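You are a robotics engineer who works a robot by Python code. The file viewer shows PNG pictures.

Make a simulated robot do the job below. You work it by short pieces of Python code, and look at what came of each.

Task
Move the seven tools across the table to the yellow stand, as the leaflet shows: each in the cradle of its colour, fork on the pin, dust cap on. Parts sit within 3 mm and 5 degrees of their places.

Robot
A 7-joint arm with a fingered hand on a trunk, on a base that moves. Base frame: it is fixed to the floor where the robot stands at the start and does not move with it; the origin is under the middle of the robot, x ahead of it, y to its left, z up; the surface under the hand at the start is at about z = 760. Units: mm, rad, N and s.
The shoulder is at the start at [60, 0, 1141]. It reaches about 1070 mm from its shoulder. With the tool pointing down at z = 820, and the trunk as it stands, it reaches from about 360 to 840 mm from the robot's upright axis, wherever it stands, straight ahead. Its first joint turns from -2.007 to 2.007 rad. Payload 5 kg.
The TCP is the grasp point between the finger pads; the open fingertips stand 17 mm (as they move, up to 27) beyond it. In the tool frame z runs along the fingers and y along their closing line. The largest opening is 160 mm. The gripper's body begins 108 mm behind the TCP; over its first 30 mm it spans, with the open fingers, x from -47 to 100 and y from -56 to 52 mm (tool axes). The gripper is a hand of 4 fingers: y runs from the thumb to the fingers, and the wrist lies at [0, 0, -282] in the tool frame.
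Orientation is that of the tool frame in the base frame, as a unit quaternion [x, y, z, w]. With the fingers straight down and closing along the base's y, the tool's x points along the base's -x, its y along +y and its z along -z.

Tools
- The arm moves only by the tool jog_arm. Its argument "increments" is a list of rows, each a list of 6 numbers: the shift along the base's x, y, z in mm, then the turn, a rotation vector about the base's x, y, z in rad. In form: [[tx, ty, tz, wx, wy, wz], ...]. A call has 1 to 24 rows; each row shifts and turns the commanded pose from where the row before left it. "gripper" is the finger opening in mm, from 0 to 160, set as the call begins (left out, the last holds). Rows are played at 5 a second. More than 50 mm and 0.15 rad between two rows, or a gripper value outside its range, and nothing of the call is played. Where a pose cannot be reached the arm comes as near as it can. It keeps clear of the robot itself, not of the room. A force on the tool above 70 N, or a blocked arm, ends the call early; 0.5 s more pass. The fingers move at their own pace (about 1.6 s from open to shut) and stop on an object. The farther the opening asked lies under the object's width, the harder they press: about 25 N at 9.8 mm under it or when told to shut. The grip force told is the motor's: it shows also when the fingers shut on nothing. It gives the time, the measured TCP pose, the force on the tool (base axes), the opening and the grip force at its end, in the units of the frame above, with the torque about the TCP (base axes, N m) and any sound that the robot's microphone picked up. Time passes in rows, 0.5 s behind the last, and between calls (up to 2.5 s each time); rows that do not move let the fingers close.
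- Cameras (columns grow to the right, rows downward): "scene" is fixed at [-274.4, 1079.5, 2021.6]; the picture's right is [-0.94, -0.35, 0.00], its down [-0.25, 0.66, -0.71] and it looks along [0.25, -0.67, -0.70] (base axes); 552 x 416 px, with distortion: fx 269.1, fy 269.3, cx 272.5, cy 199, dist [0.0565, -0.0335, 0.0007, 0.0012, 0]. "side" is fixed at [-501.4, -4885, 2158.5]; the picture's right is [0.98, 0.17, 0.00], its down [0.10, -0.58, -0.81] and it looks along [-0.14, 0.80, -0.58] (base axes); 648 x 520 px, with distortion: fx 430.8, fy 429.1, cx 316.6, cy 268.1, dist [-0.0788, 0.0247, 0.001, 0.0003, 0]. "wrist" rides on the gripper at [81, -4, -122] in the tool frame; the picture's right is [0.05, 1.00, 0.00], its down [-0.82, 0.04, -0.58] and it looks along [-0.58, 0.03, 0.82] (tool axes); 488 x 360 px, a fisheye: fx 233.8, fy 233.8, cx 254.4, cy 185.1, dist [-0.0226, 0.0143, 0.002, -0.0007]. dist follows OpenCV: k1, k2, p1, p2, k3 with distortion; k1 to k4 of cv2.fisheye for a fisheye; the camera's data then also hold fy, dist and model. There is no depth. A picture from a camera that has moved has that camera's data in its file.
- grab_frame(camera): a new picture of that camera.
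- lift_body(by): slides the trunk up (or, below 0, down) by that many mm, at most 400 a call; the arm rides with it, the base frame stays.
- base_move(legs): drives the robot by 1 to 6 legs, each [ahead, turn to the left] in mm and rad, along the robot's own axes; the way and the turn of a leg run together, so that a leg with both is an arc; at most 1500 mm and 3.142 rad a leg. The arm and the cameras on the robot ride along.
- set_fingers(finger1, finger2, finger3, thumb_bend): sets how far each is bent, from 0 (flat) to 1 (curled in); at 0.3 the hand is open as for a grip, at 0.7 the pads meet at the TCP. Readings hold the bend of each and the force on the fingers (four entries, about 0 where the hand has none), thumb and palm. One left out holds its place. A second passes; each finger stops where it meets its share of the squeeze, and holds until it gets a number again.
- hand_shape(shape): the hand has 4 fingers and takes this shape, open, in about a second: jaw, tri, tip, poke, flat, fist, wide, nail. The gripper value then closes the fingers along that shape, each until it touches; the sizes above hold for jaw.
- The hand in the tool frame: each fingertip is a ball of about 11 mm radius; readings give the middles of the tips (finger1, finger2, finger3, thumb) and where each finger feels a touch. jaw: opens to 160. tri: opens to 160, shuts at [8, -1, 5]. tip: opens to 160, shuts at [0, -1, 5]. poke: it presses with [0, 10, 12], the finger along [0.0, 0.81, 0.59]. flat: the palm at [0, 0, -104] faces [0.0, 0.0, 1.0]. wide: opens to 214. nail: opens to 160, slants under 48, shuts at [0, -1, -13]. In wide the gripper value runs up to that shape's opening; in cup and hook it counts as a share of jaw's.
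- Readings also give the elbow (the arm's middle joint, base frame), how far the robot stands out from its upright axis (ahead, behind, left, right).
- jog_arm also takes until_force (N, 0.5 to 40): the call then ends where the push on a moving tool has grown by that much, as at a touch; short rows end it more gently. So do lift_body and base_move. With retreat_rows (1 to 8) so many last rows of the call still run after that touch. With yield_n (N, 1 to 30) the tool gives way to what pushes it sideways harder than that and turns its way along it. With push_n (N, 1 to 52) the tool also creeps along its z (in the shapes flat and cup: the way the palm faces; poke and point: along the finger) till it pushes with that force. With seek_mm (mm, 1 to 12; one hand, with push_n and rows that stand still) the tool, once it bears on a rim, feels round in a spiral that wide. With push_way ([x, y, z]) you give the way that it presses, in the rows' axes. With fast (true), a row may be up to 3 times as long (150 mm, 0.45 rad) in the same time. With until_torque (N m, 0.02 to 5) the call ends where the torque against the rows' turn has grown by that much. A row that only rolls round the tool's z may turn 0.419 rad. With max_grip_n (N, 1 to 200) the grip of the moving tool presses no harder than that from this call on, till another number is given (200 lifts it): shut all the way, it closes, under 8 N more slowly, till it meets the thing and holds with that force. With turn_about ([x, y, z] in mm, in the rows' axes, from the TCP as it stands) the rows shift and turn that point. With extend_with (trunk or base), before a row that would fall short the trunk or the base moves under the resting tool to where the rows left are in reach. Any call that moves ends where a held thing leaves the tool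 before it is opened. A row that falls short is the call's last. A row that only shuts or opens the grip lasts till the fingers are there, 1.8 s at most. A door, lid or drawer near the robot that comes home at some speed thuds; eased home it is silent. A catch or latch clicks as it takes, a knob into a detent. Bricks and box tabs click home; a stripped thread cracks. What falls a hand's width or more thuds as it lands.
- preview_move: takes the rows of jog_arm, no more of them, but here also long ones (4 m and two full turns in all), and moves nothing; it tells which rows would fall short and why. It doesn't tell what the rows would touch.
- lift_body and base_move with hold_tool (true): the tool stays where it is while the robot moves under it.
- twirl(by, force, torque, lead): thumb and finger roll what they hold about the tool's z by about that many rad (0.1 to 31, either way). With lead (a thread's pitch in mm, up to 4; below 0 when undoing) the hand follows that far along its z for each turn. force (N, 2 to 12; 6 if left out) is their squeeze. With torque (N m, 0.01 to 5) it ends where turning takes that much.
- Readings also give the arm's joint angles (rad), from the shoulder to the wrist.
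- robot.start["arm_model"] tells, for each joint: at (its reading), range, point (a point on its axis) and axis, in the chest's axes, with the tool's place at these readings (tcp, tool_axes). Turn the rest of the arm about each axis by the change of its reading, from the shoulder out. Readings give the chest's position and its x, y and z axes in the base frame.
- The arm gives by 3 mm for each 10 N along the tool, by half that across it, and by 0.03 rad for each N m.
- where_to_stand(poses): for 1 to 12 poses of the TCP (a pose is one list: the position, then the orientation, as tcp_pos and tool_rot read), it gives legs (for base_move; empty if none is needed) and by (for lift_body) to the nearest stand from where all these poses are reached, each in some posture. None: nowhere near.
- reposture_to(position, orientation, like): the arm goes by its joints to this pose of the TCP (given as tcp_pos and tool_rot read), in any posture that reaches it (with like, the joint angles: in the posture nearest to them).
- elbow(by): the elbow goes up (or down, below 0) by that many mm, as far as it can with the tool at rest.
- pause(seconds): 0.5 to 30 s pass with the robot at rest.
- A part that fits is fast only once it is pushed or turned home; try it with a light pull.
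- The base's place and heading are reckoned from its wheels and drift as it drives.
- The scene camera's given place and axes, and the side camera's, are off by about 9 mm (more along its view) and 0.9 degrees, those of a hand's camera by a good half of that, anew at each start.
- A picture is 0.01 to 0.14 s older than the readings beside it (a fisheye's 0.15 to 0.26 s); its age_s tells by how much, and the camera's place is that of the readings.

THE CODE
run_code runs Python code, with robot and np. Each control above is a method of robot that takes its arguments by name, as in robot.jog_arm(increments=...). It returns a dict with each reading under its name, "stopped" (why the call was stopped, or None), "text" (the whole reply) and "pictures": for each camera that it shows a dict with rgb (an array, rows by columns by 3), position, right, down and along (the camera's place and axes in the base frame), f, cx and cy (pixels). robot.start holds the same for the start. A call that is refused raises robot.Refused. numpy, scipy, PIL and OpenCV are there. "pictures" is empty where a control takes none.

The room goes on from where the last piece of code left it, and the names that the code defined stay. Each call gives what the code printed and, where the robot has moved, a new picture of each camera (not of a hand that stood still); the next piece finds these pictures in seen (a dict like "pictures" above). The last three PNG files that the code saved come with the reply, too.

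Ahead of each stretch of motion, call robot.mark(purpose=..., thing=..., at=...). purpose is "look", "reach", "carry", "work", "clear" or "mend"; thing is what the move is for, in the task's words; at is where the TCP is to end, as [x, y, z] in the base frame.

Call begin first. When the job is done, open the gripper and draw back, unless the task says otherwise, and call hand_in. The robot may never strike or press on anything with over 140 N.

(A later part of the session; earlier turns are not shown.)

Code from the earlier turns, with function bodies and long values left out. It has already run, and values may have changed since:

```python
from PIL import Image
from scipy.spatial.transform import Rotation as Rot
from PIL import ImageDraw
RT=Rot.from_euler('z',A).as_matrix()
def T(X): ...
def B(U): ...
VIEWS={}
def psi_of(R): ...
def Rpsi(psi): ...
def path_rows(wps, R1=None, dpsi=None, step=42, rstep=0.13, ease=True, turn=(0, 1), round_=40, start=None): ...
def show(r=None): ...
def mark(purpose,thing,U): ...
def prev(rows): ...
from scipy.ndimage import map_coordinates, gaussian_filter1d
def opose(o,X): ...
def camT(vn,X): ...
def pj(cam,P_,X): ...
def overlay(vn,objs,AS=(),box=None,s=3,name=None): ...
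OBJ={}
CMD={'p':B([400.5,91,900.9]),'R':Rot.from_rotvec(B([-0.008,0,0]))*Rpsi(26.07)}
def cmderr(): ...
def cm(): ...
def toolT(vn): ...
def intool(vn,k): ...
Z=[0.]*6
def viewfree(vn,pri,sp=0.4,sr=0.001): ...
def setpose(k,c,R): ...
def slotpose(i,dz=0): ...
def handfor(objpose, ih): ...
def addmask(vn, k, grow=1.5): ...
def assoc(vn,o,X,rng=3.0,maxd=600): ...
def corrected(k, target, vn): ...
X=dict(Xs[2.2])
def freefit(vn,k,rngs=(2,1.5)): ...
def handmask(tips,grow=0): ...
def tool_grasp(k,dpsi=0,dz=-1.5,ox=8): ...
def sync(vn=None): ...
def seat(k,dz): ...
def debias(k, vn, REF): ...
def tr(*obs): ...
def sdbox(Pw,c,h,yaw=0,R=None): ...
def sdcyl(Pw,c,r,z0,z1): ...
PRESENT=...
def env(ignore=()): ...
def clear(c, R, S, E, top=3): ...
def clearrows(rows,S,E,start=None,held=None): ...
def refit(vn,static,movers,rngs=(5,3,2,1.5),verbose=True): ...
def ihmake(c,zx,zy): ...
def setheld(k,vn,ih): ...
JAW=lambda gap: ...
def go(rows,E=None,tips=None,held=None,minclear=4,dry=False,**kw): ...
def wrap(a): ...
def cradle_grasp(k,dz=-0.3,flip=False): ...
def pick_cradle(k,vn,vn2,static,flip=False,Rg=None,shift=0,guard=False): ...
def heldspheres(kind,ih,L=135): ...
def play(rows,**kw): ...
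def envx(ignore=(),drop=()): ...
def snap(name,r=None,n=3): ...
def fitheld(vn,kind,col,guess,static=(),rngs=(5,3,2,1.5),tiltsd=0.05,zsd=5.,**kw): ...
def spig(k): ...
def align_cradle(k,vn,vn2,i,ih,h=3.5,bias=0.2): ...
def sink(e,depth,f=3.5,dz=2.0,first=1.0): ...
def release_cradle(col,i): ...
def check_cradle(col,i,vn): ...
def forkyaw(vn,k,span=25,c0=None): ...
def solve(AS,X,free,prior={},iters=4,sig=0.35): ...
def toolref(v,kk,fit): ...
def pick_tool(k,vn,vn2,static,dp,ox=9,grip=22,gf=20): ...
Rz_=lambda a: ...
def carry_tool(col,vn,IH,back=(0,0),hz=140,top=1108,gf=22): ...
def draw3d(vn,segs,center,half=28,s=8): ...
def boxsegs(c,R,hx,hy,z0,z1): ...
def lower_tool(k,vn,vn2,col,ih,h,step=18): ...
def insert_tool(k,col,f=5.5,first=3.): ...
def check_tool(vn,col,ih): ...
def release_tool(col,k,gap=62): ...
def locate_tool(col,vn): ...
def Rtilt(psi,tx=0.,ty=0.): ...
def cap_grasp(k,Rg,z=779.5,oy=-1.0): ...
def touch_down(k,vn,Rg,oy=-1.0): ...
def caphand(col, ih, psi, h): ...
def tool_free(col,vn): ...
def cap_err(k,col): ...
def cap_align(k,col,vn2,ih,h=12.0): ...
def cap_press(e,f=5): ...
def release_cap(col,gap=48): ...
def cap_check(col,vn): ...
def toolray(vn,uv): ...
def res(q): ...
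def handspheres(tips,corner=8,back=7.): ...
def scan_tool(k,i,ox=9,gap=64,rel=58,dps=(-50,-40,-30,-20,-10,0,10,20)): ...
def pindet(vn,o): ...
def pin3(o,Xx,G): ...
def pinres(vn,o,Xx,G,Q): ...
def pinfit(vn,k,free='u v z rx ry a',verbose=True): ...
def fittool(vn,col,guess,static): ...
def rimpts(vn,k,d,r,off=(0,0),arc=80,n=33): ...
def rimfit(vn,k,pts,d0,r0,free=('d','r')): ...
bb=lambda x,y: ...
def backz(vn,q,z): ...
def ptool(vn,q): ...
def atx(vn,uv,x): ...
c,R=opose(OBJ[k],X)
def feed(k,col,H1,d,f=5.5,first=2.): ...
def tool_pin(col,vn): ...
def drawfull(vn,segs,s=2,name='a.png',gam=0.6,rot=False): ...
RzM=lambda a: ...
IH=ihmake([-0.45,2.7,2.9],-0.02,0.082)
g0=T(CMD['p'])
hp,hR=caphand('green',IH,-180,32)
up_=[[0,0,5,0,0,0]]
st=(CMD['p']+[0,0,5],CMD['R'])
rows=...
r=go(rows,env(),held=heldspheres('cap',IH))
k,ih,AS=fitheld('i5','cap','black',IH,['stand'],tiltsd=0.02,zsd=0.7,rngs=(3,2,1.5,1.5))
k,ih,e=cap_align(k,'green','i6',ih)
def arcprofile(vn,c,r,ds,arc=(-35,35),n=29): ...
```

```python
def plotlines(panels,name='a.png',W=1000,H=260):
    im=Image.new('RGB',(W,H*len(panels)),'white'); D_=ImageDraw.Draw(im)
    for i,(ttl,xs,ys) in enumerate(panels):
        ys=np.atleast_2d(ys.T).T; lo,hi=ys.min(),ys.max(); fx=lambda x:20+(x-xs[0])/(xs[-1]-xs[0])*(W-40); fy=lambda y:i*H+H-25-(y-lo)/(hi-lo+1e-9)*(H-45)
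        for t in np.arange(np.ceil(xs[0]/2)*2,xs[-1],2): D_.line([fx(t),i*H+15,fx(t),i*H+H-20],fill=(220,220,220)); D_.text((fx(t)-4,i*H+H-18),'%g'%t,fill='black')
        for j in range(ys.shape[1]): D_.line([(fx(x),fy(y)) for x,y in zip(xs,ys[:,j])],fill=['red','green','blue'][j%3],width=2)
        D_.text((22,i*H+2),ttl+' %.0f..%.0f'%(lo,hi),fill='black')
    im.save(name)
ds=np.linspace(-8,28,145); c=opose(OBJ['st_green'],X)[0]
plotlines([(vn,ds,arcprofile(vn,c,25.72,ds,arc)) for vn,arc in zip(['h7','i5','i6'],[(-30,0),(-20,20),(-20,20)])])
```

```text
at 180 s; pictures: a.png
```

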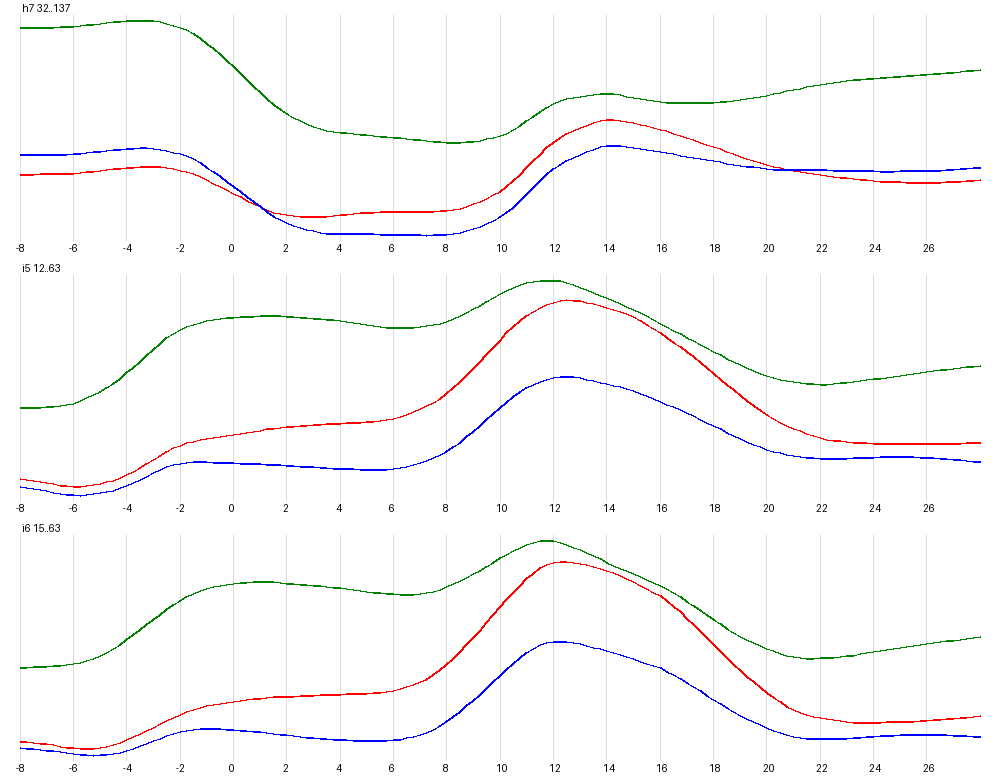

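```python
e2=e+np.array([0.5,0.1,0]); mark('work','dust cap',T(CMD['p'])-[0,0,12])
r=cap_press(e2); print(r['text'][-300:] if 'heard' in r['text'] else 'no sound')
snap('i7'); k,ih,AS=fitheld('i7','cap','black',ih,['stand'],tiltsd=0.02,zsd=0.7,rngs=(2,1.5,1.5)); print(cap_err(k,'green'))
```

```text
t 181.9 stop stopped in row 9: the force on the tool changed by as much as was asked; the commanded pose now lies on the row's line, as far along as the tool got T [ 627.2 -179.9  954.6] psi 179.73 zdir [-15. -85.] F [-0.5  0.1  2.3] M [0.04 0.   0.  ] gap 27.6 gf 9.3
    ['touch: [-, [1.2, 21.0, 7.7], -, [-1.0, -17.7, 4.7]]', "joints allow a turn about the tool's z of: [3.84, -4.014]", 'heard: snap', "stopped in row 9: the force on the tool changed by as much as was asked; the commanded pose now lies on the row's line, as far along as the tool got"]
[[29.8, 20.2, 4.9], [-0.3, 29.1, 7.2], [-29.5, 20.2, 5.2], [-0.3, -26.9, 3.9]] [0.0, 7.5, 0.1, 0.0, 7.5, 0.1]
45.0, 417.0]
chest position: [-18.6, 148.2, 1143.3]
chest axes: [[0.9744, 0.2246, 0.0001], [-0.2246, 0.9744, -0.0001], [-0.0001, 0.0, 1.0]]
heard: snap
stopped in row 9: the force on the tool changed by as much as was asked; the commanded pose now lies on the row's line, as far along as the tool got
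  view corr [-1.25, 0.64, -0.15] [-0.5, 1.3, -1.3] n 232 mad 0.15
  held [627.09, -181.15, 951.93, -0.19] tilt 12.0 24.1 sd [ 0.36  0.17  0.46 16.23 12.54] n 48 mad 0.54 in tool [-0.11  2.22  3.14] [ 9.1 95.7] yaw -0.05
[-0.05  0.55  1.14]
at 182 s; pictures: scene, wrist, side
```

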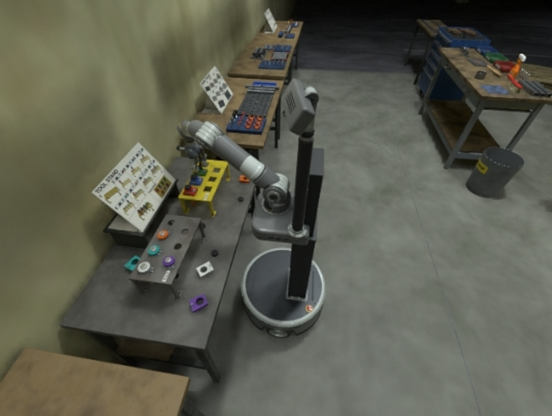

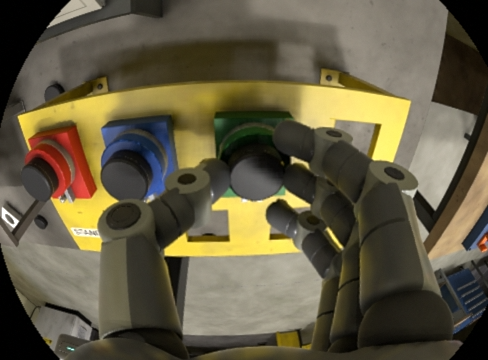

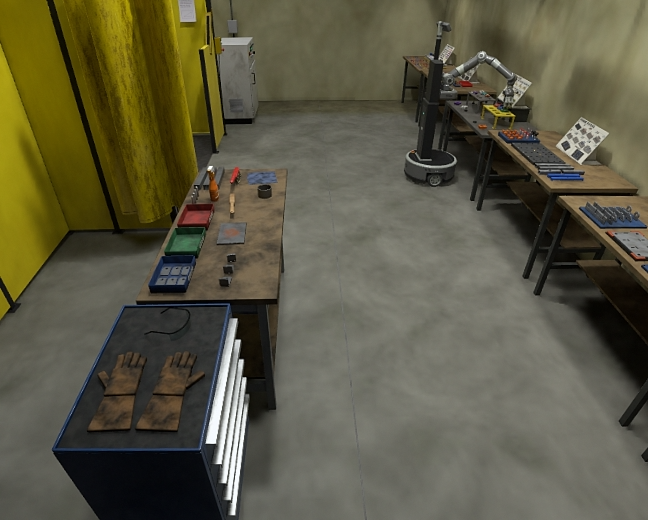

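```python
release_cap('green')
snap('i8'); cap_check('green','i8')
g,psi=cradle_grasp('c_teal'); print(g,psi); E=env(['c_teal'])
for gap in(80,70):
  for fl in(False,True):
    g,psi=cradle_grasp('c_teal',flip=fl); Rg=Rpsi(psi)
    print(gap,psi,clear(g,Rg,handspheres(JAW(gap)),E,3), min(clear(g+[0,0,h],Rg,handspheres(JAW(gap)),E,1)+[h] for h in range(0,240,10)))
```

```text
t 183.3 stop None T [ 628.3 -178.2  954.8] psi 179.72 zdir [-17. -85.] F [-0.4  0.6 -0.3] M [-0.03 -0.03 -0.01] gap 47.1 gf 0.0
    ['mean force: [-0.26, 0.07, 0.87]', "joints allow a turn about the tool's z of: [3.84, -4.014]"]
None
  cap green [ 627.36 -181.3   952.35] off the tool [ 0.56  0.24 15.55] n 67 mad 0.42
[775.27 446.73 785.8 ] -112.0
80 -112.0 [(20.7, 'rim', 'body'), (33.7, 'box', 'f3'), (35.2, 'rack', 'body')] [(16.7, 'rim', 'f3'), 50]
80 68.0 [(-8.8, 'rim', 'cam'), (0.4, 'box', 'cam'), (2.7, 'leaflet', 'cam')] [(-8.8, 'rim', 'cam'), 0]
70 -112.0 [(20.7, 'rim', 'body'), (34.6, 'box', 'f3'), (35.2, 'rack', 'body')] [(17.6, 'rim', 'f3'), 50]
70 68.0 [(-8.8, 'rim', 'cam'), (0.4, 'box', 'cam'), (2.7, 'leaflet', 'cam')] [(-8.8, 'rim', 'cam'), 0]
at 183 s; pictures: scene, wrist, side
```

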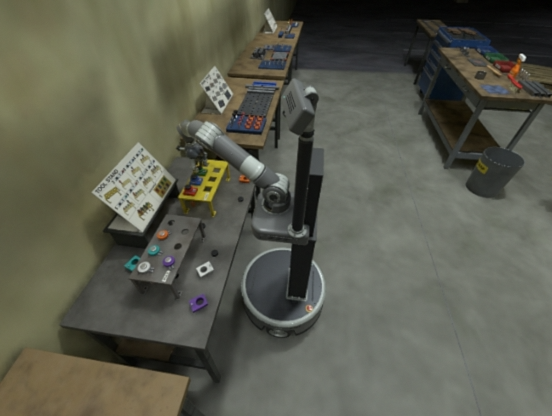

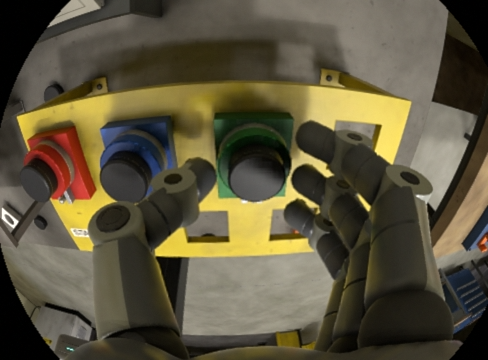

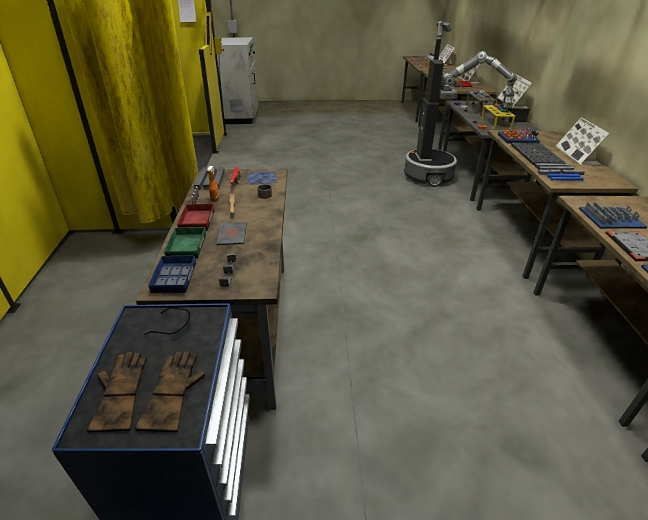

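```python
sync('i8'); g0=T(CMD['p']); g,psi=cradle_grasp('c_teal'); Rg=Rpsi(psi); h=g+[0,6,120]
up_=[[0,0,7,0,0,0],[0,0,17,0,0,0]]; st=(CMD['p']+[0,0,24],CMD['R'])
rows=up_+path_rows([[g0[0],g0[1],1003],[690,330,1003],[h[0],h[1]+6,995],h],Rg,start=st,turn=(0.1,0.8),round_=[22,90,45],step=48)+[Z,Z]
print(clearrows(rows[:2],handspheres(JAW(80)),env(['st_green'])),clearrows(rows[2:],handspheres(JAW(80)),env(),start=st))
print(prev([list(map(float,np.r_[B(g)-CMD['p'],(Rg*CMD['R'].inv()).as_rotvec()]))]).split('\n')[0])
go(rows,dry=True)
```

```text
(3.7, 'st_blue', 'thumb', 0) (-5.7, 'leaflet', 'f3', 13)
every row is in reach
plan 22 rows; every row is in reach ; clear (99,)
at 183 s; pictures: scene, wrist, side
```

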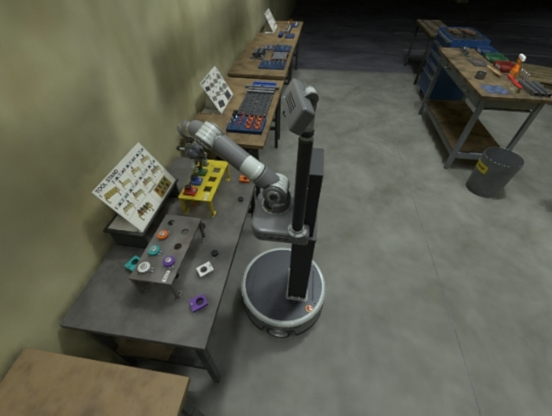

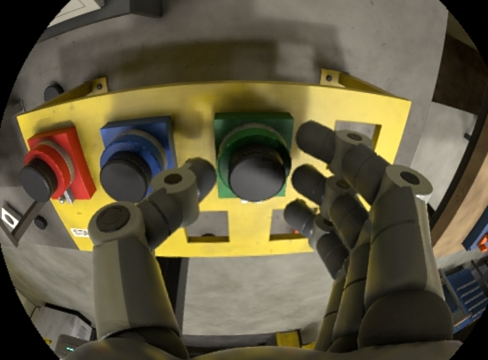

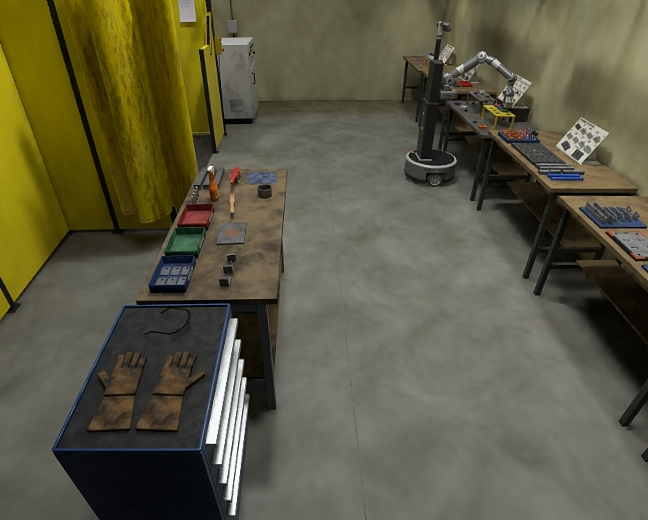

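```python
h=g+[0,10,135]
up_=[list(map(float,np.r_[B([0,-2,7]),0,0,0])),list(map(float,np.r_[B([0,-1,17]),0,0,0]))]; st=(CMD['p']+B([0,-3,24]),CMD['R'])
rows=up_+path_rows([[g0[0],g0[1]-3,1005],[655,430,1005],[h[0],h[1]+4,1000],h],Rg,start=st,turn=(0.1,0.8),round_=[22,70,45],step=48)+[Z,Z]
cl=clearrows(rows[2:],handspheres(JAW(80)),env(),start=st); cl2=clearrows(rows[4:],handspheres(JAW(80)),{k_:v for k_,v in env().items() if not k_.startswith('st_')},start=(CMD['p']+np.sum(np.array(rows[:4])[:,:3],0),CMD['R'])); print(cl,cl2,len(rows))
assert cl[0]>8 and cl2[0]>22
mark('reach','teal cradle',g)
r=go(rows[:24],gripper=80)
snap('j1')
overlay('j1',[OBJ['c_teal']],[],s=2.5,name='a.png')
```

```text
(21.1, 'st_blue', 'thumb', 0) (34.2, 'rim', 'f3', 16) 23
plan 23 rows; every row is in reach ; clear (99,)
t 188.2 stop None T [777.2 456.3 922.1] psi -112.05 zdir [0. 0.] F [ 0.3 -0.2 -0.2] M [ 0.02  0.01 -0.01] gap 79.6 gf 0.0
    ['mean force: [0.1, -0.1, -0.36]', "joints allow a turn about the tool's z of: [2.967, -3.316]"]
   meas-cmd [ 1.91 -0.41  1.3 ] [-0.  -0.  -0.9]
Traceback (most recent call last):
  File "code118", line 9, in <module>
    overlay('j1',[OBJ['c_teal']],[],s=2.5,name='a.png')
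    ~~~~~~~^^^^^^^^^^^^^^^^^^^^^^^^^^^^^^^^^^^^^^^^^^^^
TypeError: 'float' object cannot be interpreted as an integer
at 188 s; pictures: scene, wrist, side
```

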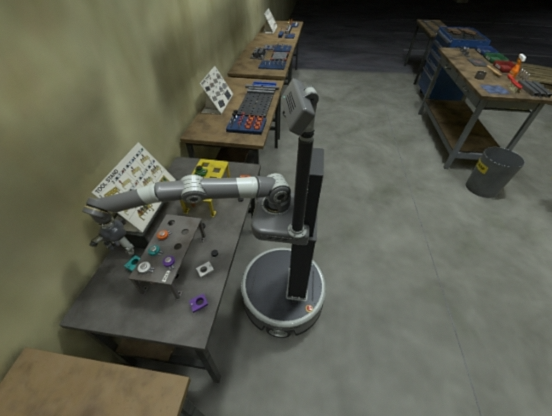

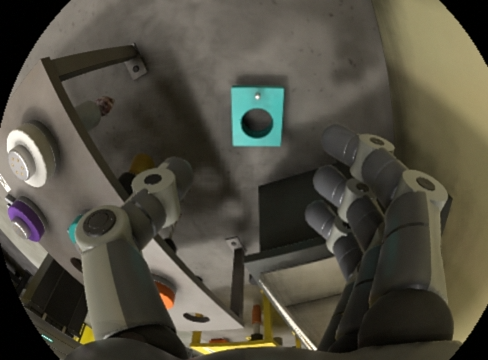

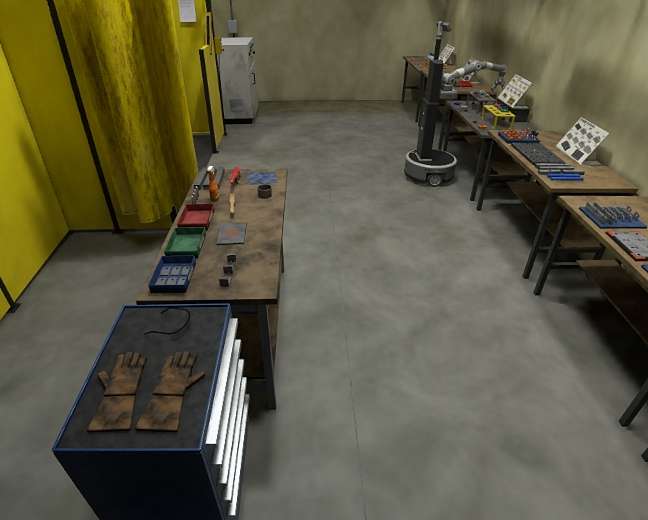

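```python
q=backz('j1',np.array([256.5,122.5]),X['zc']); print(q); X['c_teal.u'],X['c_teal.v']=q[:2]; OBJ['c_teal'].pop('loose',None)
AS=refit('j1',[],['c_teal'],rngs=(6,4,3,2,1.5))
segs=boxsegs(np.array([851,135.5,903.]),RzM(1),115,229,-8,8)+boxsegs(np.array([851,135.5,830.]),RzM(1),100,212,-70,70)+boxsegs(np.array([572.5,402.7,912.5]),RzM(.75),99.5,194.3,-5,5)
c,R=opose(OBJ['c_teal'],X); segs+=boxsegs(c+R[:,0]*7,R,36,29,-15.7,0)
drawfull('j1',segs,2.5)
g,psi=cradle_grasp('c_teal'); Rg=Rpsi(psi); print(g,psi,clear(g,Rg,handspheres(JAW(80)),env(['c_teal']),3))
```

```text
[777.03 446.9  786.1 ]
  view corr [0.0, -0.0, 0.14] [0.1, -0.1, 0.0] n 181 mad 0.16
   c_teal [776.89, 446.03, 70.26] moved [-0.14 -0.87] n 181 in tool [-10.08   4.17 134.41]
[779.91 452.39 785.8 ] -109.74019377409392 [(27.4, 'rim', 'body'), (40.6, 'rack', 'body'), (41.3, 'box', 'f3')]
at 188 s; pictures: a.png
```

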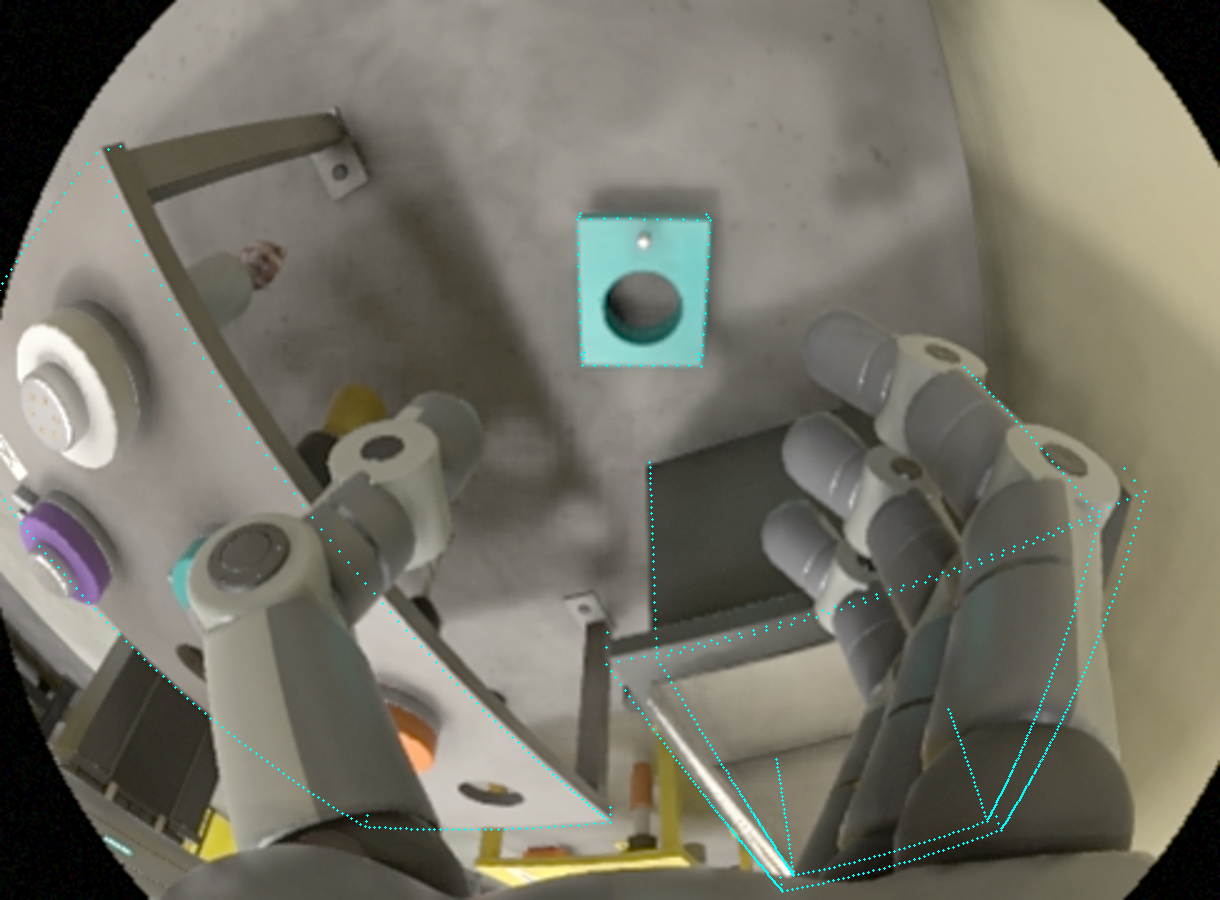

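```python
sync('j1'); g,psi=cradle_grasp('c_teal',dz=0.2); Rg=Rpsi(psi)
r1=path_rows([g+[0,0,70],g+[0,0,22]],Rg,start=cm(),step=32,turn=(0,0.5),round_=20,ease=False)
first=np.array(r1[0]); rows=[list(map(float,first*0.4)),list(map(float,first*0.6))]+r1[1:]+[[0,0,-13,0,0,0],[0,0,-6,0,0,0],[0,0,-3,0,0,0],Z,Z]
r=go(rows,env(['c_teal']),JAW(80))
snap('j2'); AS=refit('j2',[],['c_teal']); print(r.get('touch'))
```

```text
plan 10 rows; every row is in reach ; clear (24.3, 'rim', 'f3', 3)
t 190.5 stop None T [778.3 451.8 785.6] psi -109.69 zdir [-7. -4.] F [-0.2 -0.2 -0.3] M [-0.01 -0.01  0.01] gap 79.6 gf 0.1
    ['mean force: [-0.11, -0.27, 0.15]', "joints allow a turn about the tool's z of: [2.967, -3.316]"]
   meas-cmd [-1.61 -0.58 -0.7 ] [-3.9  7.   0.9]
  view corr [0.0, 0.0, 0.4] [0.2, 0.4, 0.0] n 276 mad 0.21
   c_teal [776.68, 446.2, 70.15] moved [-0.21  0.17] n 276 in tool [-6.5   0.47 -0.05]
None
at 190 s; pictures: scene, wrist, side
```

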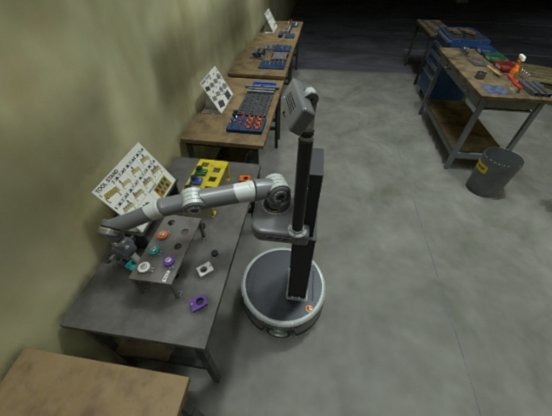

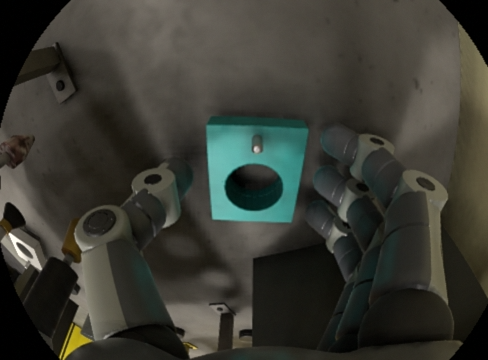

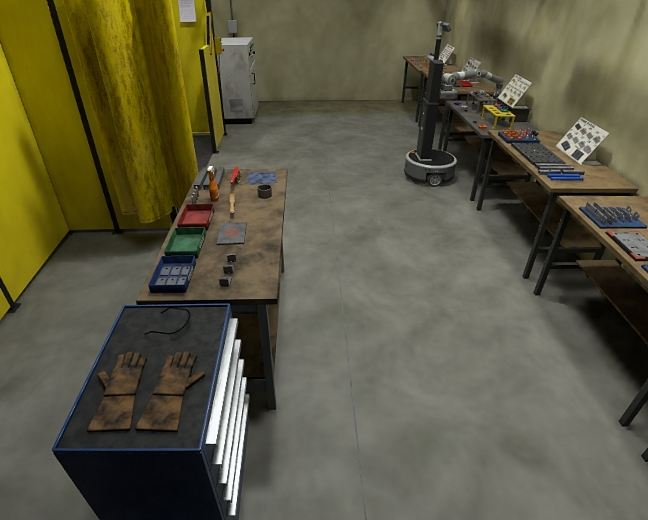

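```python
ih=intool('j2','c_teal')
r=play([Z],gripper=46,max_grip_n=16);show();print(r['fingertips'],r['finger forces'])
snap('j2g'); k,IH,AS=fitheld('j2g','cradle','teal',ih,[]); PRESENT.discard('c_teal')
print(IH[0],Rot.from_matrix(IH[1]@np.diag([1,-1,-1])).as_rotvec())
sync('j2g'); g0=T(CMD['p'])
hp,hR=handfor(slotpose(3,X['cH']+10),IH); print(hp,psi_of(hR))
up_=[[0,0,7,0,0,0],[0,0,20,0,0,0]]; st=(CMD['p']+[0,0,27],CMD['R'])
rows=up_+path_rows([[g0[0]-2,g0[1]+6,870],[g0[0]-2,g0[1]+6,1006],[650,440,1006],[600,100,1006],[hp[0],hp[1],1006],hp],hR,start=st,turn=(0.27,0.88),round_=[20,50,70,100,30],step=49)+[Z,Z]
go(rows,env(),held=heldspheres('cradle',IH),dry=True)
print(np.round(rows,2))
```

```text
t 191.8 stop None T [778.4 451.7 785.6] psi -109.85 zdir [-7. -4.] F [ 0.1 -1.5 -0.7] M [ 0.02 -0.01 -0.01] gap 53.0 gf 15.4
    ['mean force: [0.13, 0.22, -0.01]', 'touch: [[30.1, 29.1, 5.7], [-0.7, 29.4, 6.7], [-29.9, 29.9, 5.8], [0.6, -28.9, 4.1]]', "joints allow a turn about the tool's z of: [2.967, -3.316]"]
[[29.8, 37.2, 6.1], [0.0, 37.3, 6.2], [-30.8, 37.0, 6.7], [-0.2, -39.0, 4.0]] [5.0, 4.5, 5.1, 0.0, 14.5, 0.0]
  held [776.49, 446.25, 786.98, 70.26] tilt 0.8 6.1 sd [0.05 0.08 0.14 2.59 3.51 0.1 ] n 242 mad 0.21 in tool [-6.43  0.2  -1.34] [-2.7  2.6] yaw 0.01
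  loose [776.49, 446.25, 786.98, 70.26] tilt 0.9 6.1 n 242 mad 0.21 spigot [776.33 446.27 761.44]
[-6.43  0.2  -1.34] [0. 0. 0.]
[ 621.55 -276.21  935.51] 0.6077030916821542
plan 29 rows; every row is in reach ; clear (7.2, 'st_green', 'f2', 26)
[[  0.     0.     7.     0.     0.     0.  ]
 [  0.     0.    20.     0.     0.     0.  ]
 [ -1.32   2.3   24.07   0.     0.     0.  ]
 [ -1.81   3.15  48.28   0.     0.     0.  ]
 [ -0.02   0.03  48.44   0.     0.     0.  ]
 [ -4.25  -1.53  47.86   0.     0.     0.  ]
 [-36.39 -13.08  24.42   0.     0.     0.  ]
 [-43.95 -19.82   0.32   0.     0.     0.  ]
 [-26.68 -35.94   0.     0.     0.     0.07]
 [ -5.16 -42.6    0.     0.     0.     0.13]
 [  2.35 -43.12   0.     0.     0.     0.13]
 [  2.36 -43.12   0.     0.     0.     0.13]
 [  2.36 -43.12   0.     0.    -0.     0.13]
 [  2.36 -43.12   0.     0.    -0.     0.13]
 [  3.29 -43.05  -0.     0.    -0.     0.13]
 [  5.15 -42.87   0.     0.    -0.     0.13]
 [  7.02 -42.6    0.     0.    -0.     0.13]
 [  8.94 -42.24   0.     0.    -0.     0.13]
 [ 10.6  -41.86   0.     0.    -0.     0.13]
 [ 11.01 -41.75   0.     0.    -0.     0.13]
 [ 11.01 -41.75   0.     0.    -0.     0.13]
 [ 11.01 -41.75   0.     0.    -0.     0.13]
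 [ 11.01 -41.75   0.     0.    -0.     0.13]
 [ 11.74 -44.51   0.     0.    -0.     0.06]
 [ 10.4  -39.44 -17.39   0.     0.     0.  ]
 [  0.46  -1.72 -36.15   0.     0.     0.  ]
 [  0.     0.   -16.95   0.     0.     0.  ]
 [  0.     0.     0.     0.     0.     0.  ]
 [  0.     0.     0.     0.     0.     0.  ]]
at 192 s; pictures: scene, wrist, side
```

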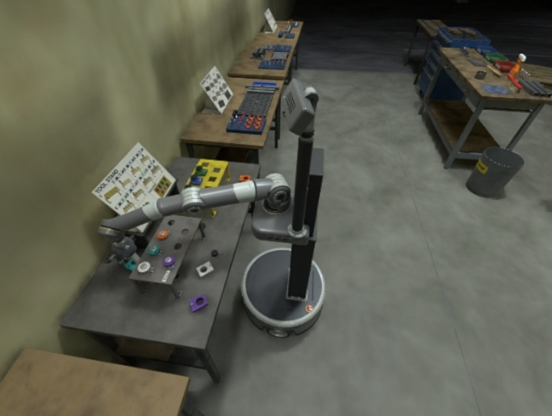

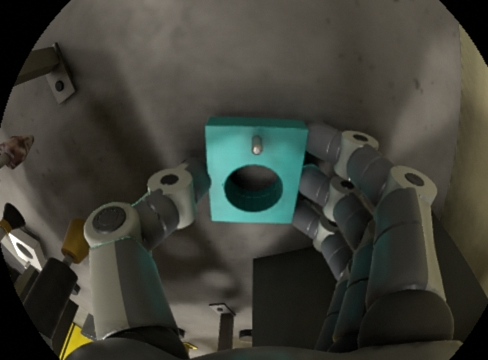

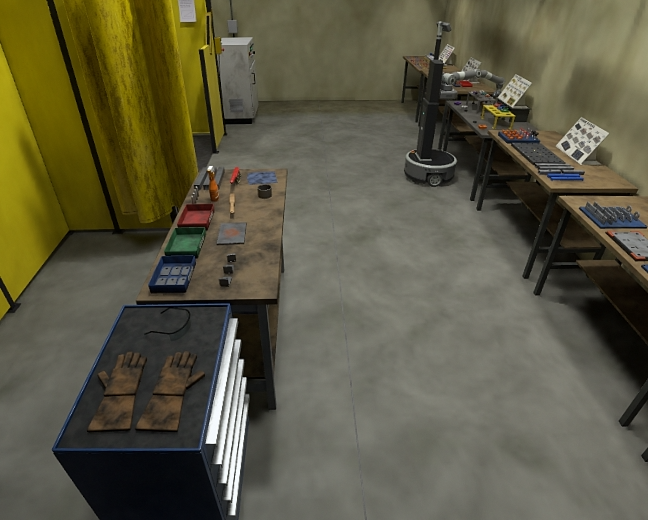

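```python
mark('carry','teal cradle',hp-[0,0,20])
mid=np.array([735,455,1006.])
ra=up_+path_rows([[g0[0]-2,g0[1]+6,870],[g0[0]-2,g0[1]+6,1006],mid],CMD['R'],start=st,round_=[20,40],step=48)
go(ra,env(),held=heldspheres('cradle',IH))
rb=path_rows([[645,440,1006],[600,100,1006],[hp[0],hp[1],1006],hp],hR,start=cm(),turn=(0.04,0.85),round_=[75,100,28],step=49,rstep=0.14)+[Z,Z]
r=go(rb,env(),held=heldspheres('cradle',IH))
snap('j3'); k,IH,AS=fitheld('j3','cradle','teal',IH,['stand'])
print(spig(k)-slotpose(3)[0], wrap(X[k+'.a']-180-X['stand.a']))
```

```text
plan 8 rows; every row is in reach ; clear (27.7, 'rim', 'body', 0)
t 193.9 stop None T [ 734.5  456.6 1007.3] psi -109.85 zdir [-6. -1.] F [ 0.5 -0.3  0. ] M [0.03 0.01 0.03] gap 53.2 gf 16.5
    ['touch: [[29.7, 29.1, 6.2], [0.2, 28.5, 6.1], [-29.9, 28.9, 5.8], [-0.1, -29.0, 4.6]]', "joints allow a turn about the tool's z of: [3.84, -3.316]"]
   meas-cmd [-0.52  1.63  1.3 ] [ 1.4  1.6 -2.1]
plan 21 rows; every row is in reach ; clear (7.2, 'st_green', 'f2', 18)
t 198.4 stop None T [ 620.9 -275.6  935.1] psi -0.02 zdir [-0. -2.] F [-0.5 -0.2 -1.2] M [-0.04 -0.02  0.  ] gap 52.9 gf 16.2
    ['mean force: [-0.33, 0.01, -0.81]', 'touch: [[30.5, 28.5, 5.8], [-0.5, 28.4, 6.4], [-30.4, 28.8, 5.5], [0.4, -28.6, 3.6]]', "joints allow a turn about the tool's z of: [6.283, -0.524]"]
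   meas-cmd [-0.64  0.59 -0.41] [ -4.6   2.9 -11. ]
  view corr [-1.45, -0.95, 0.97] [-2.9, 0.7, -1.1] n 166 mad 0.25
  held [625.5, -276.38, 937.34, -180.02] tilt -17.1 9.1 sd [0.09 0.04 0.15 3.65 2.29 0.1 ] n 199 mad 0.23 in tool [-6.34 -0.26 -1.45] [-7.2 13.7] yaw 0.20
  loose [625.49, -276.38, 937.35, -180.0] tilt -17.0 9.5 n 232 mad 0.22 spigot [ 625.25 -276.81  911.82]
[-2.73 -0.87 10.49] -0.6063084400254297
at 198 s; pictures: scene, wrist, side
```

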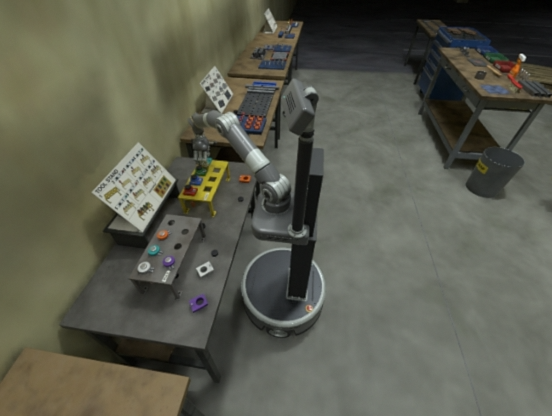

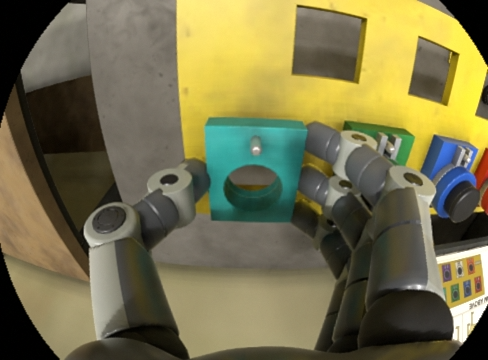

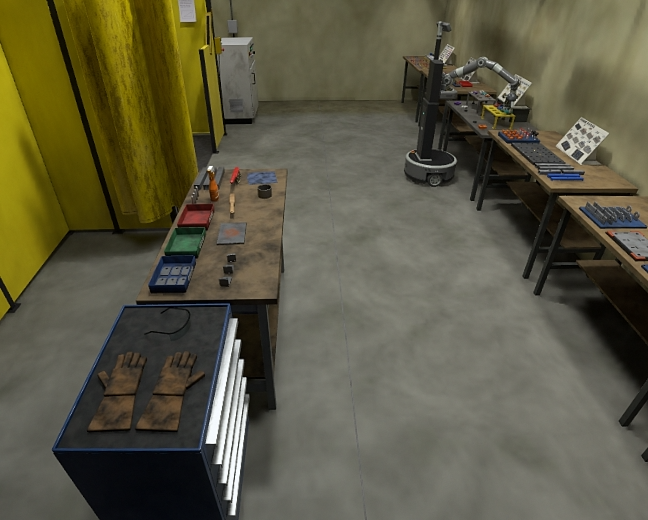

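```python
k,IH,e=align_cradle(k,'j3','j4',3,IH)
c,R=toolT('j4')
for gp in(54,62): print(clear(c-[e[0],e[1],10],Rot.from_matrix(RT@R),handspheres(JAW(gp)),envx(drop=['stand']),2))
k,IH,AS=fitheld('j4','cradle','teal',IH,['stand']); overlay('j4',[OBJ['stand'],OBJ[k]],AS,s=3,name='a.png')
```

```text
t 199.4 stop None T [ 623.2 -276.9  930.2] psi 1.01 zdir [ 8. 17.] F [ 0.3 -0.4  0. ] M [ 0.03 -0.01  0.01] gap 52.9 gf 15.7
    ['mean force: [0.24, -0.26, -0.61]', 'touch: [[29.9, 29.3, 6.0], [0.0, 28.6, 6.5], [-30.5, 28.3, 5.5], [-0.5, -28.6, 3.8]]', "joints allow a turn about the tool's z of: [6.283, -0.524]"]
  view corr [-1.09, 2.1, 0.33] [-2.0, 1.2, -0.6] n 156 mad 0.25
  held [628.26, -275.25, 930.77, -179.1] tilt 0.2 5.4 sd [0.1  0.04 0.16 3.54 2.35 0.1 ] n 200 mad 0.22 in tool [-6.24 -0.21 -1.59] [-10.8  13.9] yaw 0.25
  loose [628.3, -275.25, 930.72, -179.07] tilt 0.3 4.9 n 239 mad 0.21 spigot [ 628.17 -275.24  905.17]
  error [0.2  0.7  3.85] yaw 0.33
[(0.4, 'st_green', 'f2'), (6.7, 's_green', 'f1')]
[(-2.7, 'st_green', 'f2'), (4.4, 's_green', 'f3')]
  view corr [-1.09, 2.1, 0.33] [-2.0, 1.2, -0.6] n 156 mad 0.25
  held [628.26, -275.25, 930.77, -179.1] tilt 0.2 5.4 sd [0.1  0.04 0.16 3.54 2.35 0.1 ] n 200 mad 0.22 in tool [-6.24 -0.21 -1.6 ] [-10.8  13.9] yaw 0.25
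  loose [628.3, -275.25, 930.72, -179.07] tilt 0.3 4.9 n 239 mad 0.21 spigot [ 628.17 -275.24  905.17]
at 199 s; pictures: scene, wrist, side, a.png
```

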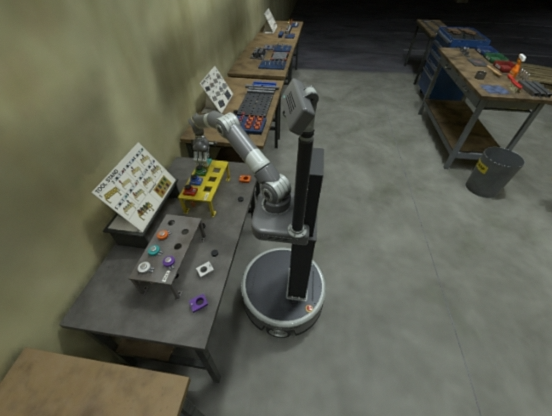

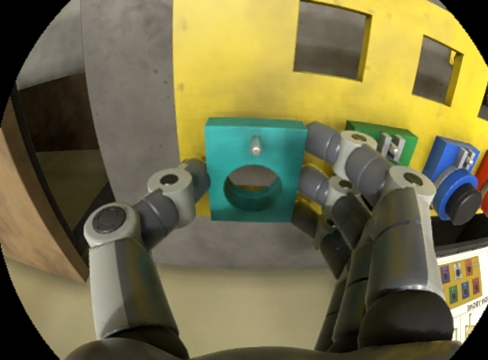

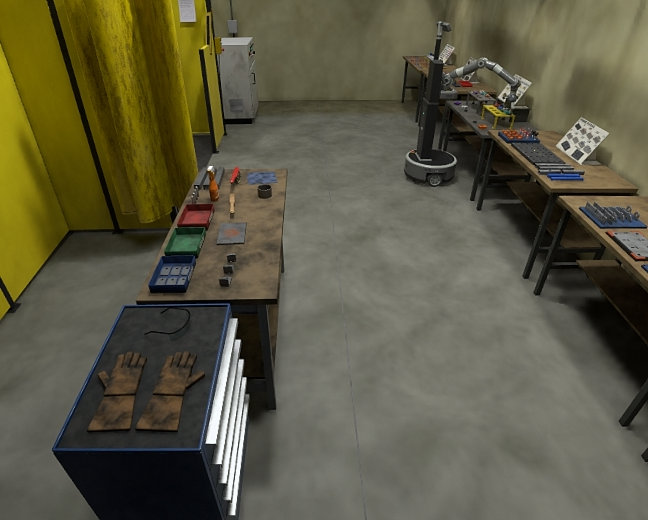

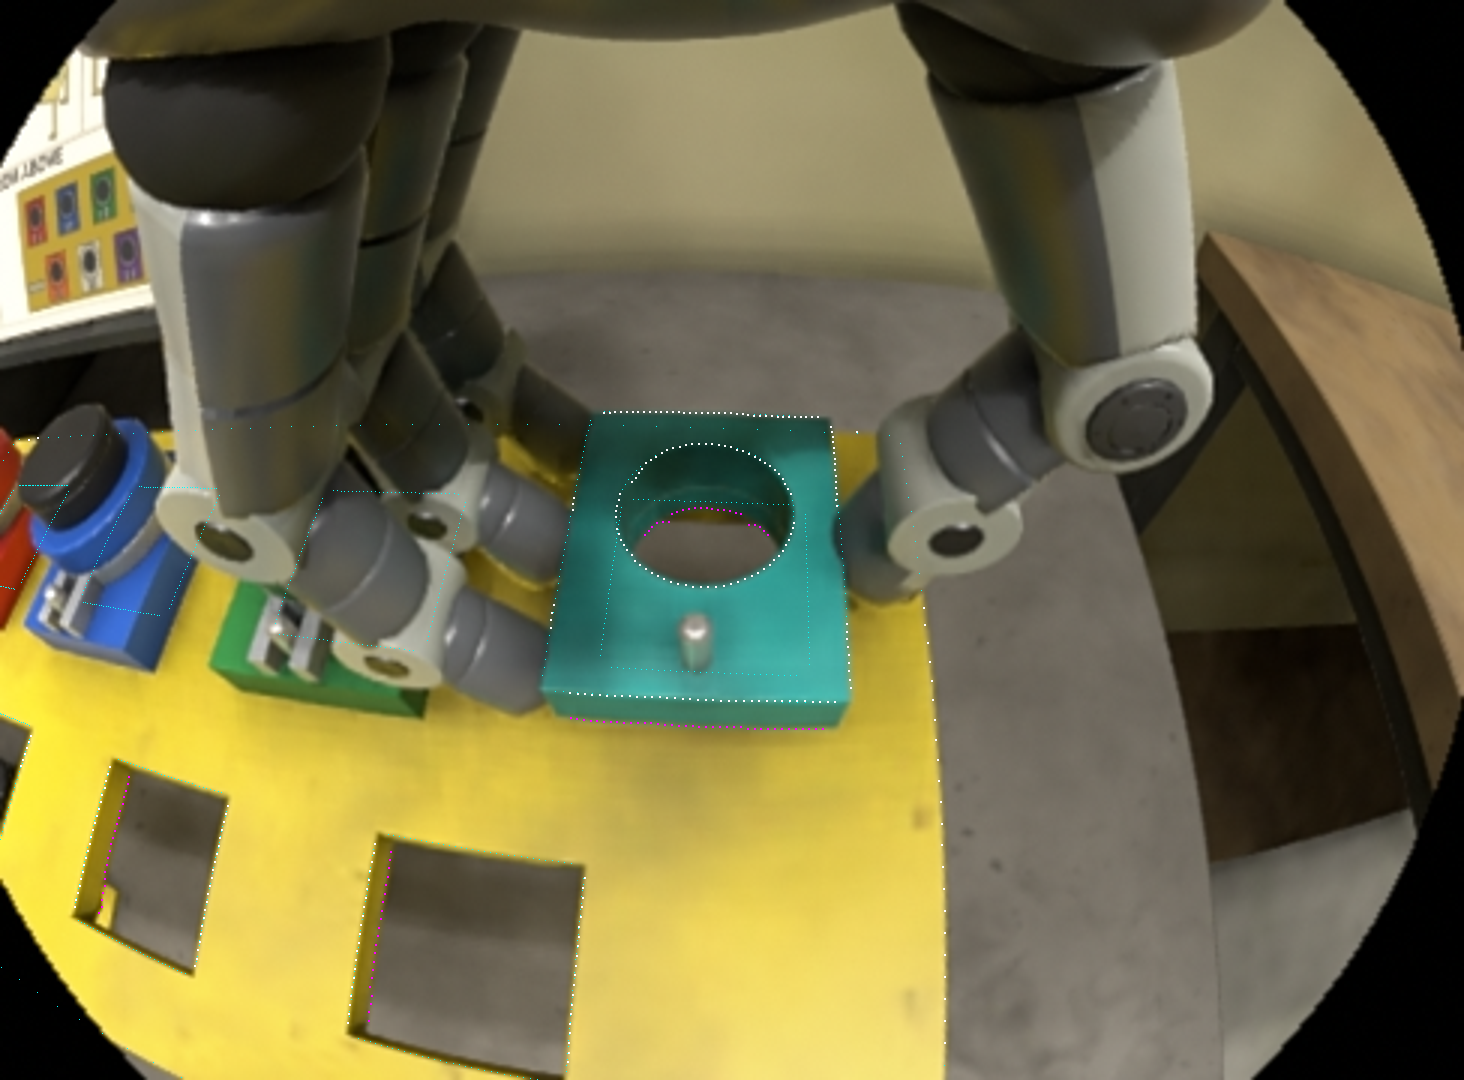

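```python
r=sink(e,e[2]+5.5)
snap('j5'); k,IH,AS=fitheld('j5','cradle','teal',IH,['stand']); print(spig(k)-slotpose(3)[0])
```

```text
t 201.1 stop stopped in row 6: the force on the tool changed by as much as was asked; the commanded pose now lies on the row's line, as far along as the tool got T [ 622.2 -277.7  925.8] psi 1.13 zdir [ 7. 15.] F [0.9 0.1 0. ] M [ 0.   -0.03  0.  ] gap 52.9 gf 16.2
    ['touch: [[29.6, 28.2, 5.5], [0.0, 30.1, 6.3], [-29.7, 28.8, 5.4], [0.4, -28.9, 4.1]]', "joints allow a turn about the tool's z of: [6.283, -0.524]", "stopped in row 6: the force on the tool changed by as much as was asked; the commanded pose now lies on the row's line, as far along as the tool got"]
[5.1, 4.4, 5.0, 0.0, 14.4, 0.0] [[29.6, 28.2, 5.5], [0.0, 30.1, 6.3], [-29.7, 28.8, 5.4], [0.4, -28.9, 4.1]]
  view corr [-1.39, 0.39, 0.1] [-3.5, 1.1, -0.3] n 148 mad 0.27
  held [628.22, -276.72, 926.73, -179.0] tilt -4.0 2.7 sd [0.1  0.04 0.16 3.35 2.3  0.11] n 197 mad 0.21 in tool [-6.28 -0.19 -1.62] [-9.3 15.3] yaw 0.19
  loose [628.25, -276.72, 926.69, -178.98] tilt -3.9 2.8 n 243 mad 0.20 spigot [ 628.18 -276.82  901.15]
[ 0.21 -0.87 -0.18]
at 201 s; pictures: scene, wrist, side
```

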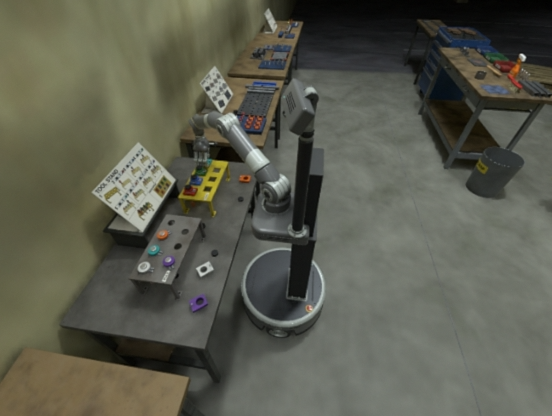

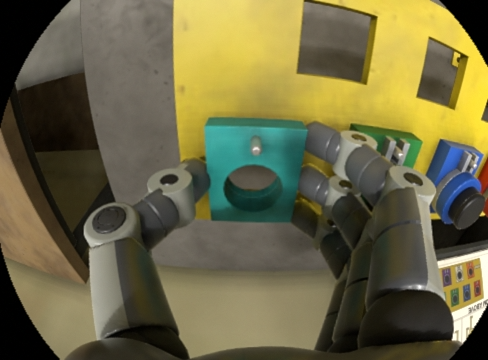

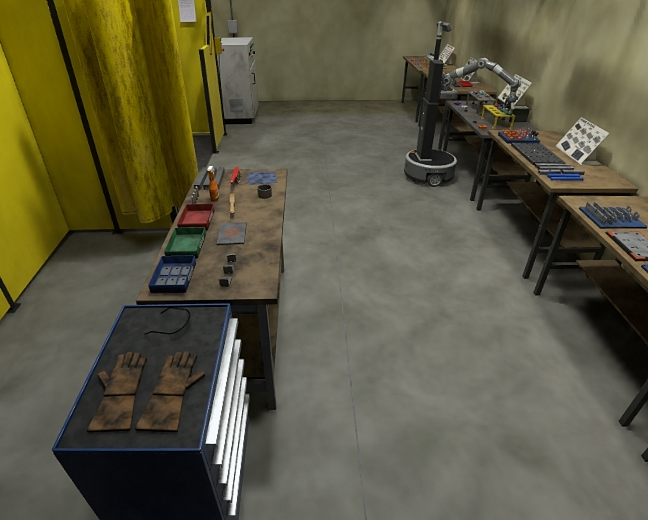

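```python
mark('mend','teal cradle',T(CMD['p'])+[0,1,-6]); sync()
w=list(map(float,np.r_[B([-0.05,0.28,0]),0,0,0]))
r=play([w]*4+[Z]*3,push_n=3,push_way=[0,0,-1]); show(); print(r['finger forces'],r.get('touch'))
snap('j6'); k,IH,AS=fitheld('j6','cradle','teal',IH,['stand']); print(spig(k)-slotpose(3)[0])
```

```text
t 202.7 stop None T [ 623.2 -276.6  919.7] psi 1.01 zdir [ 7. 15.] F [-0.5 -1.5  0.2] M [-0.03 -0.04 -0.02] gap 52.3 gf 16.4
    ['mean force: [0.13, -0.76, -0.51]', 'touch: [[30.1, 27.9, 6.4], [-0.3, 28.0, 6.2], [-28.4, 28.2, 6.8], [-0.9, -31.8, 4.9]]', "joints allow a turn about the tool's z of: [6.283, -0.524]"]
[4.2, 4.3, 4.4, 0.0, 14.8, 0.0] [[30.1, 27.9, 6.4], [-0.3, 28.0, 6.2], [-28.4, 28.2, 6.8], [-0.9, -31.8, 4.9]]
  view corr [0.37, 0.49, 2.72] [-1.8, 0.2, -0.3] n 152 mad 0.25
  held [630.18, -276.03, 921.1, -179.01] tilt 17.3 -4.9 sd [0.09 0.04 0.15 3.47 2.18 0.11] n 200 mad 0.14 in tool [-6.46 -0.93 -1.02] [-2.9 -4.1] yaw 0.23
  loose [630.15, -276.03, 921.14, -179.02] tilt 17.4 -4.5 n 233 mad 0.16 spigot [ 630.27 -275.58  895.6 ]
[ 2.29  0.36 -5.73]
at 203 s; pictures: scene, wrist, side
```

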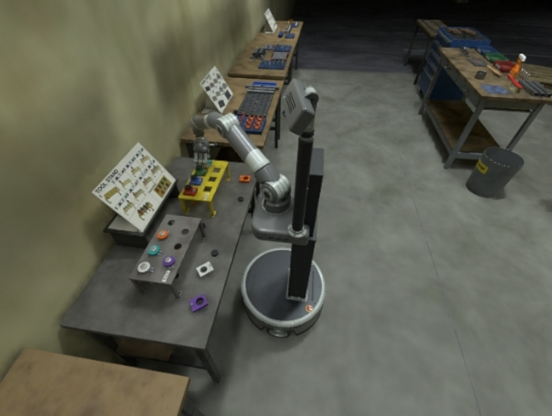

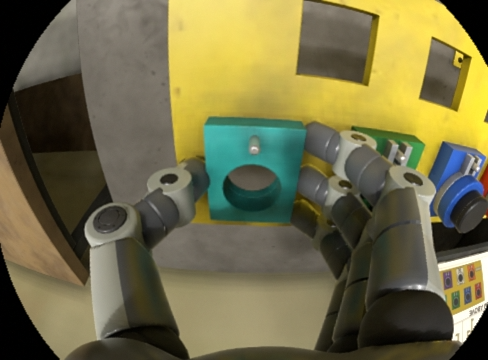

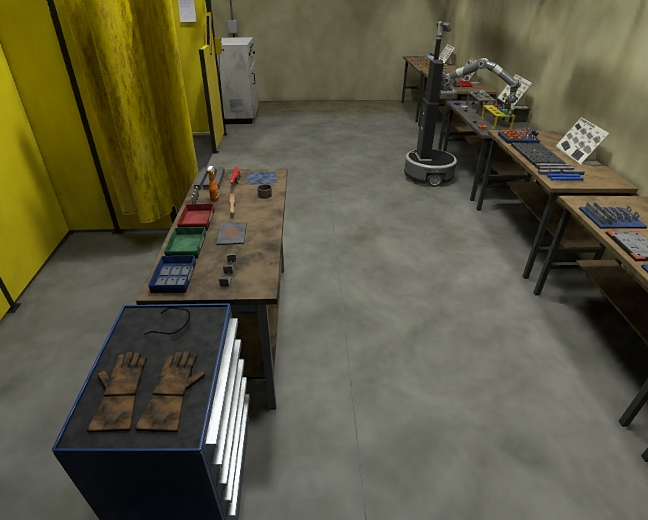

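```python
snap('j7'); k,IH,AS=fitheld('j7','cradle','teal',IH,['stand']); print(spig(k)-slotpose(3)[0])
overlay('j7',[OBJ['stand'],OBJ[k]],AS,s=3,name='a.png')
```

```text
view corr [0.38, 0.5, 2.72] [-1.9, 0.2, -0.4] n 153 mad 0.25
  held [630.18, -276.03, 921.1, -179.02] tilt 17.4 -4.7 sd [0.09 0.04 0.15 3.52 2.2  0.11] n 198 mad 0.15 in tool [-6.46 -0.93 -1.02] [-3.1 -4.3] yaw 0.24
  loose [630.15, -276.03, 921.14, -179.03] tilt 17.5 -4.2 n 231 mad 0.16 spigot [ 630.26 -275.58  895.61]
[ 2.29  0.36 -5.72]
at 203 s; pictures: a.png
```

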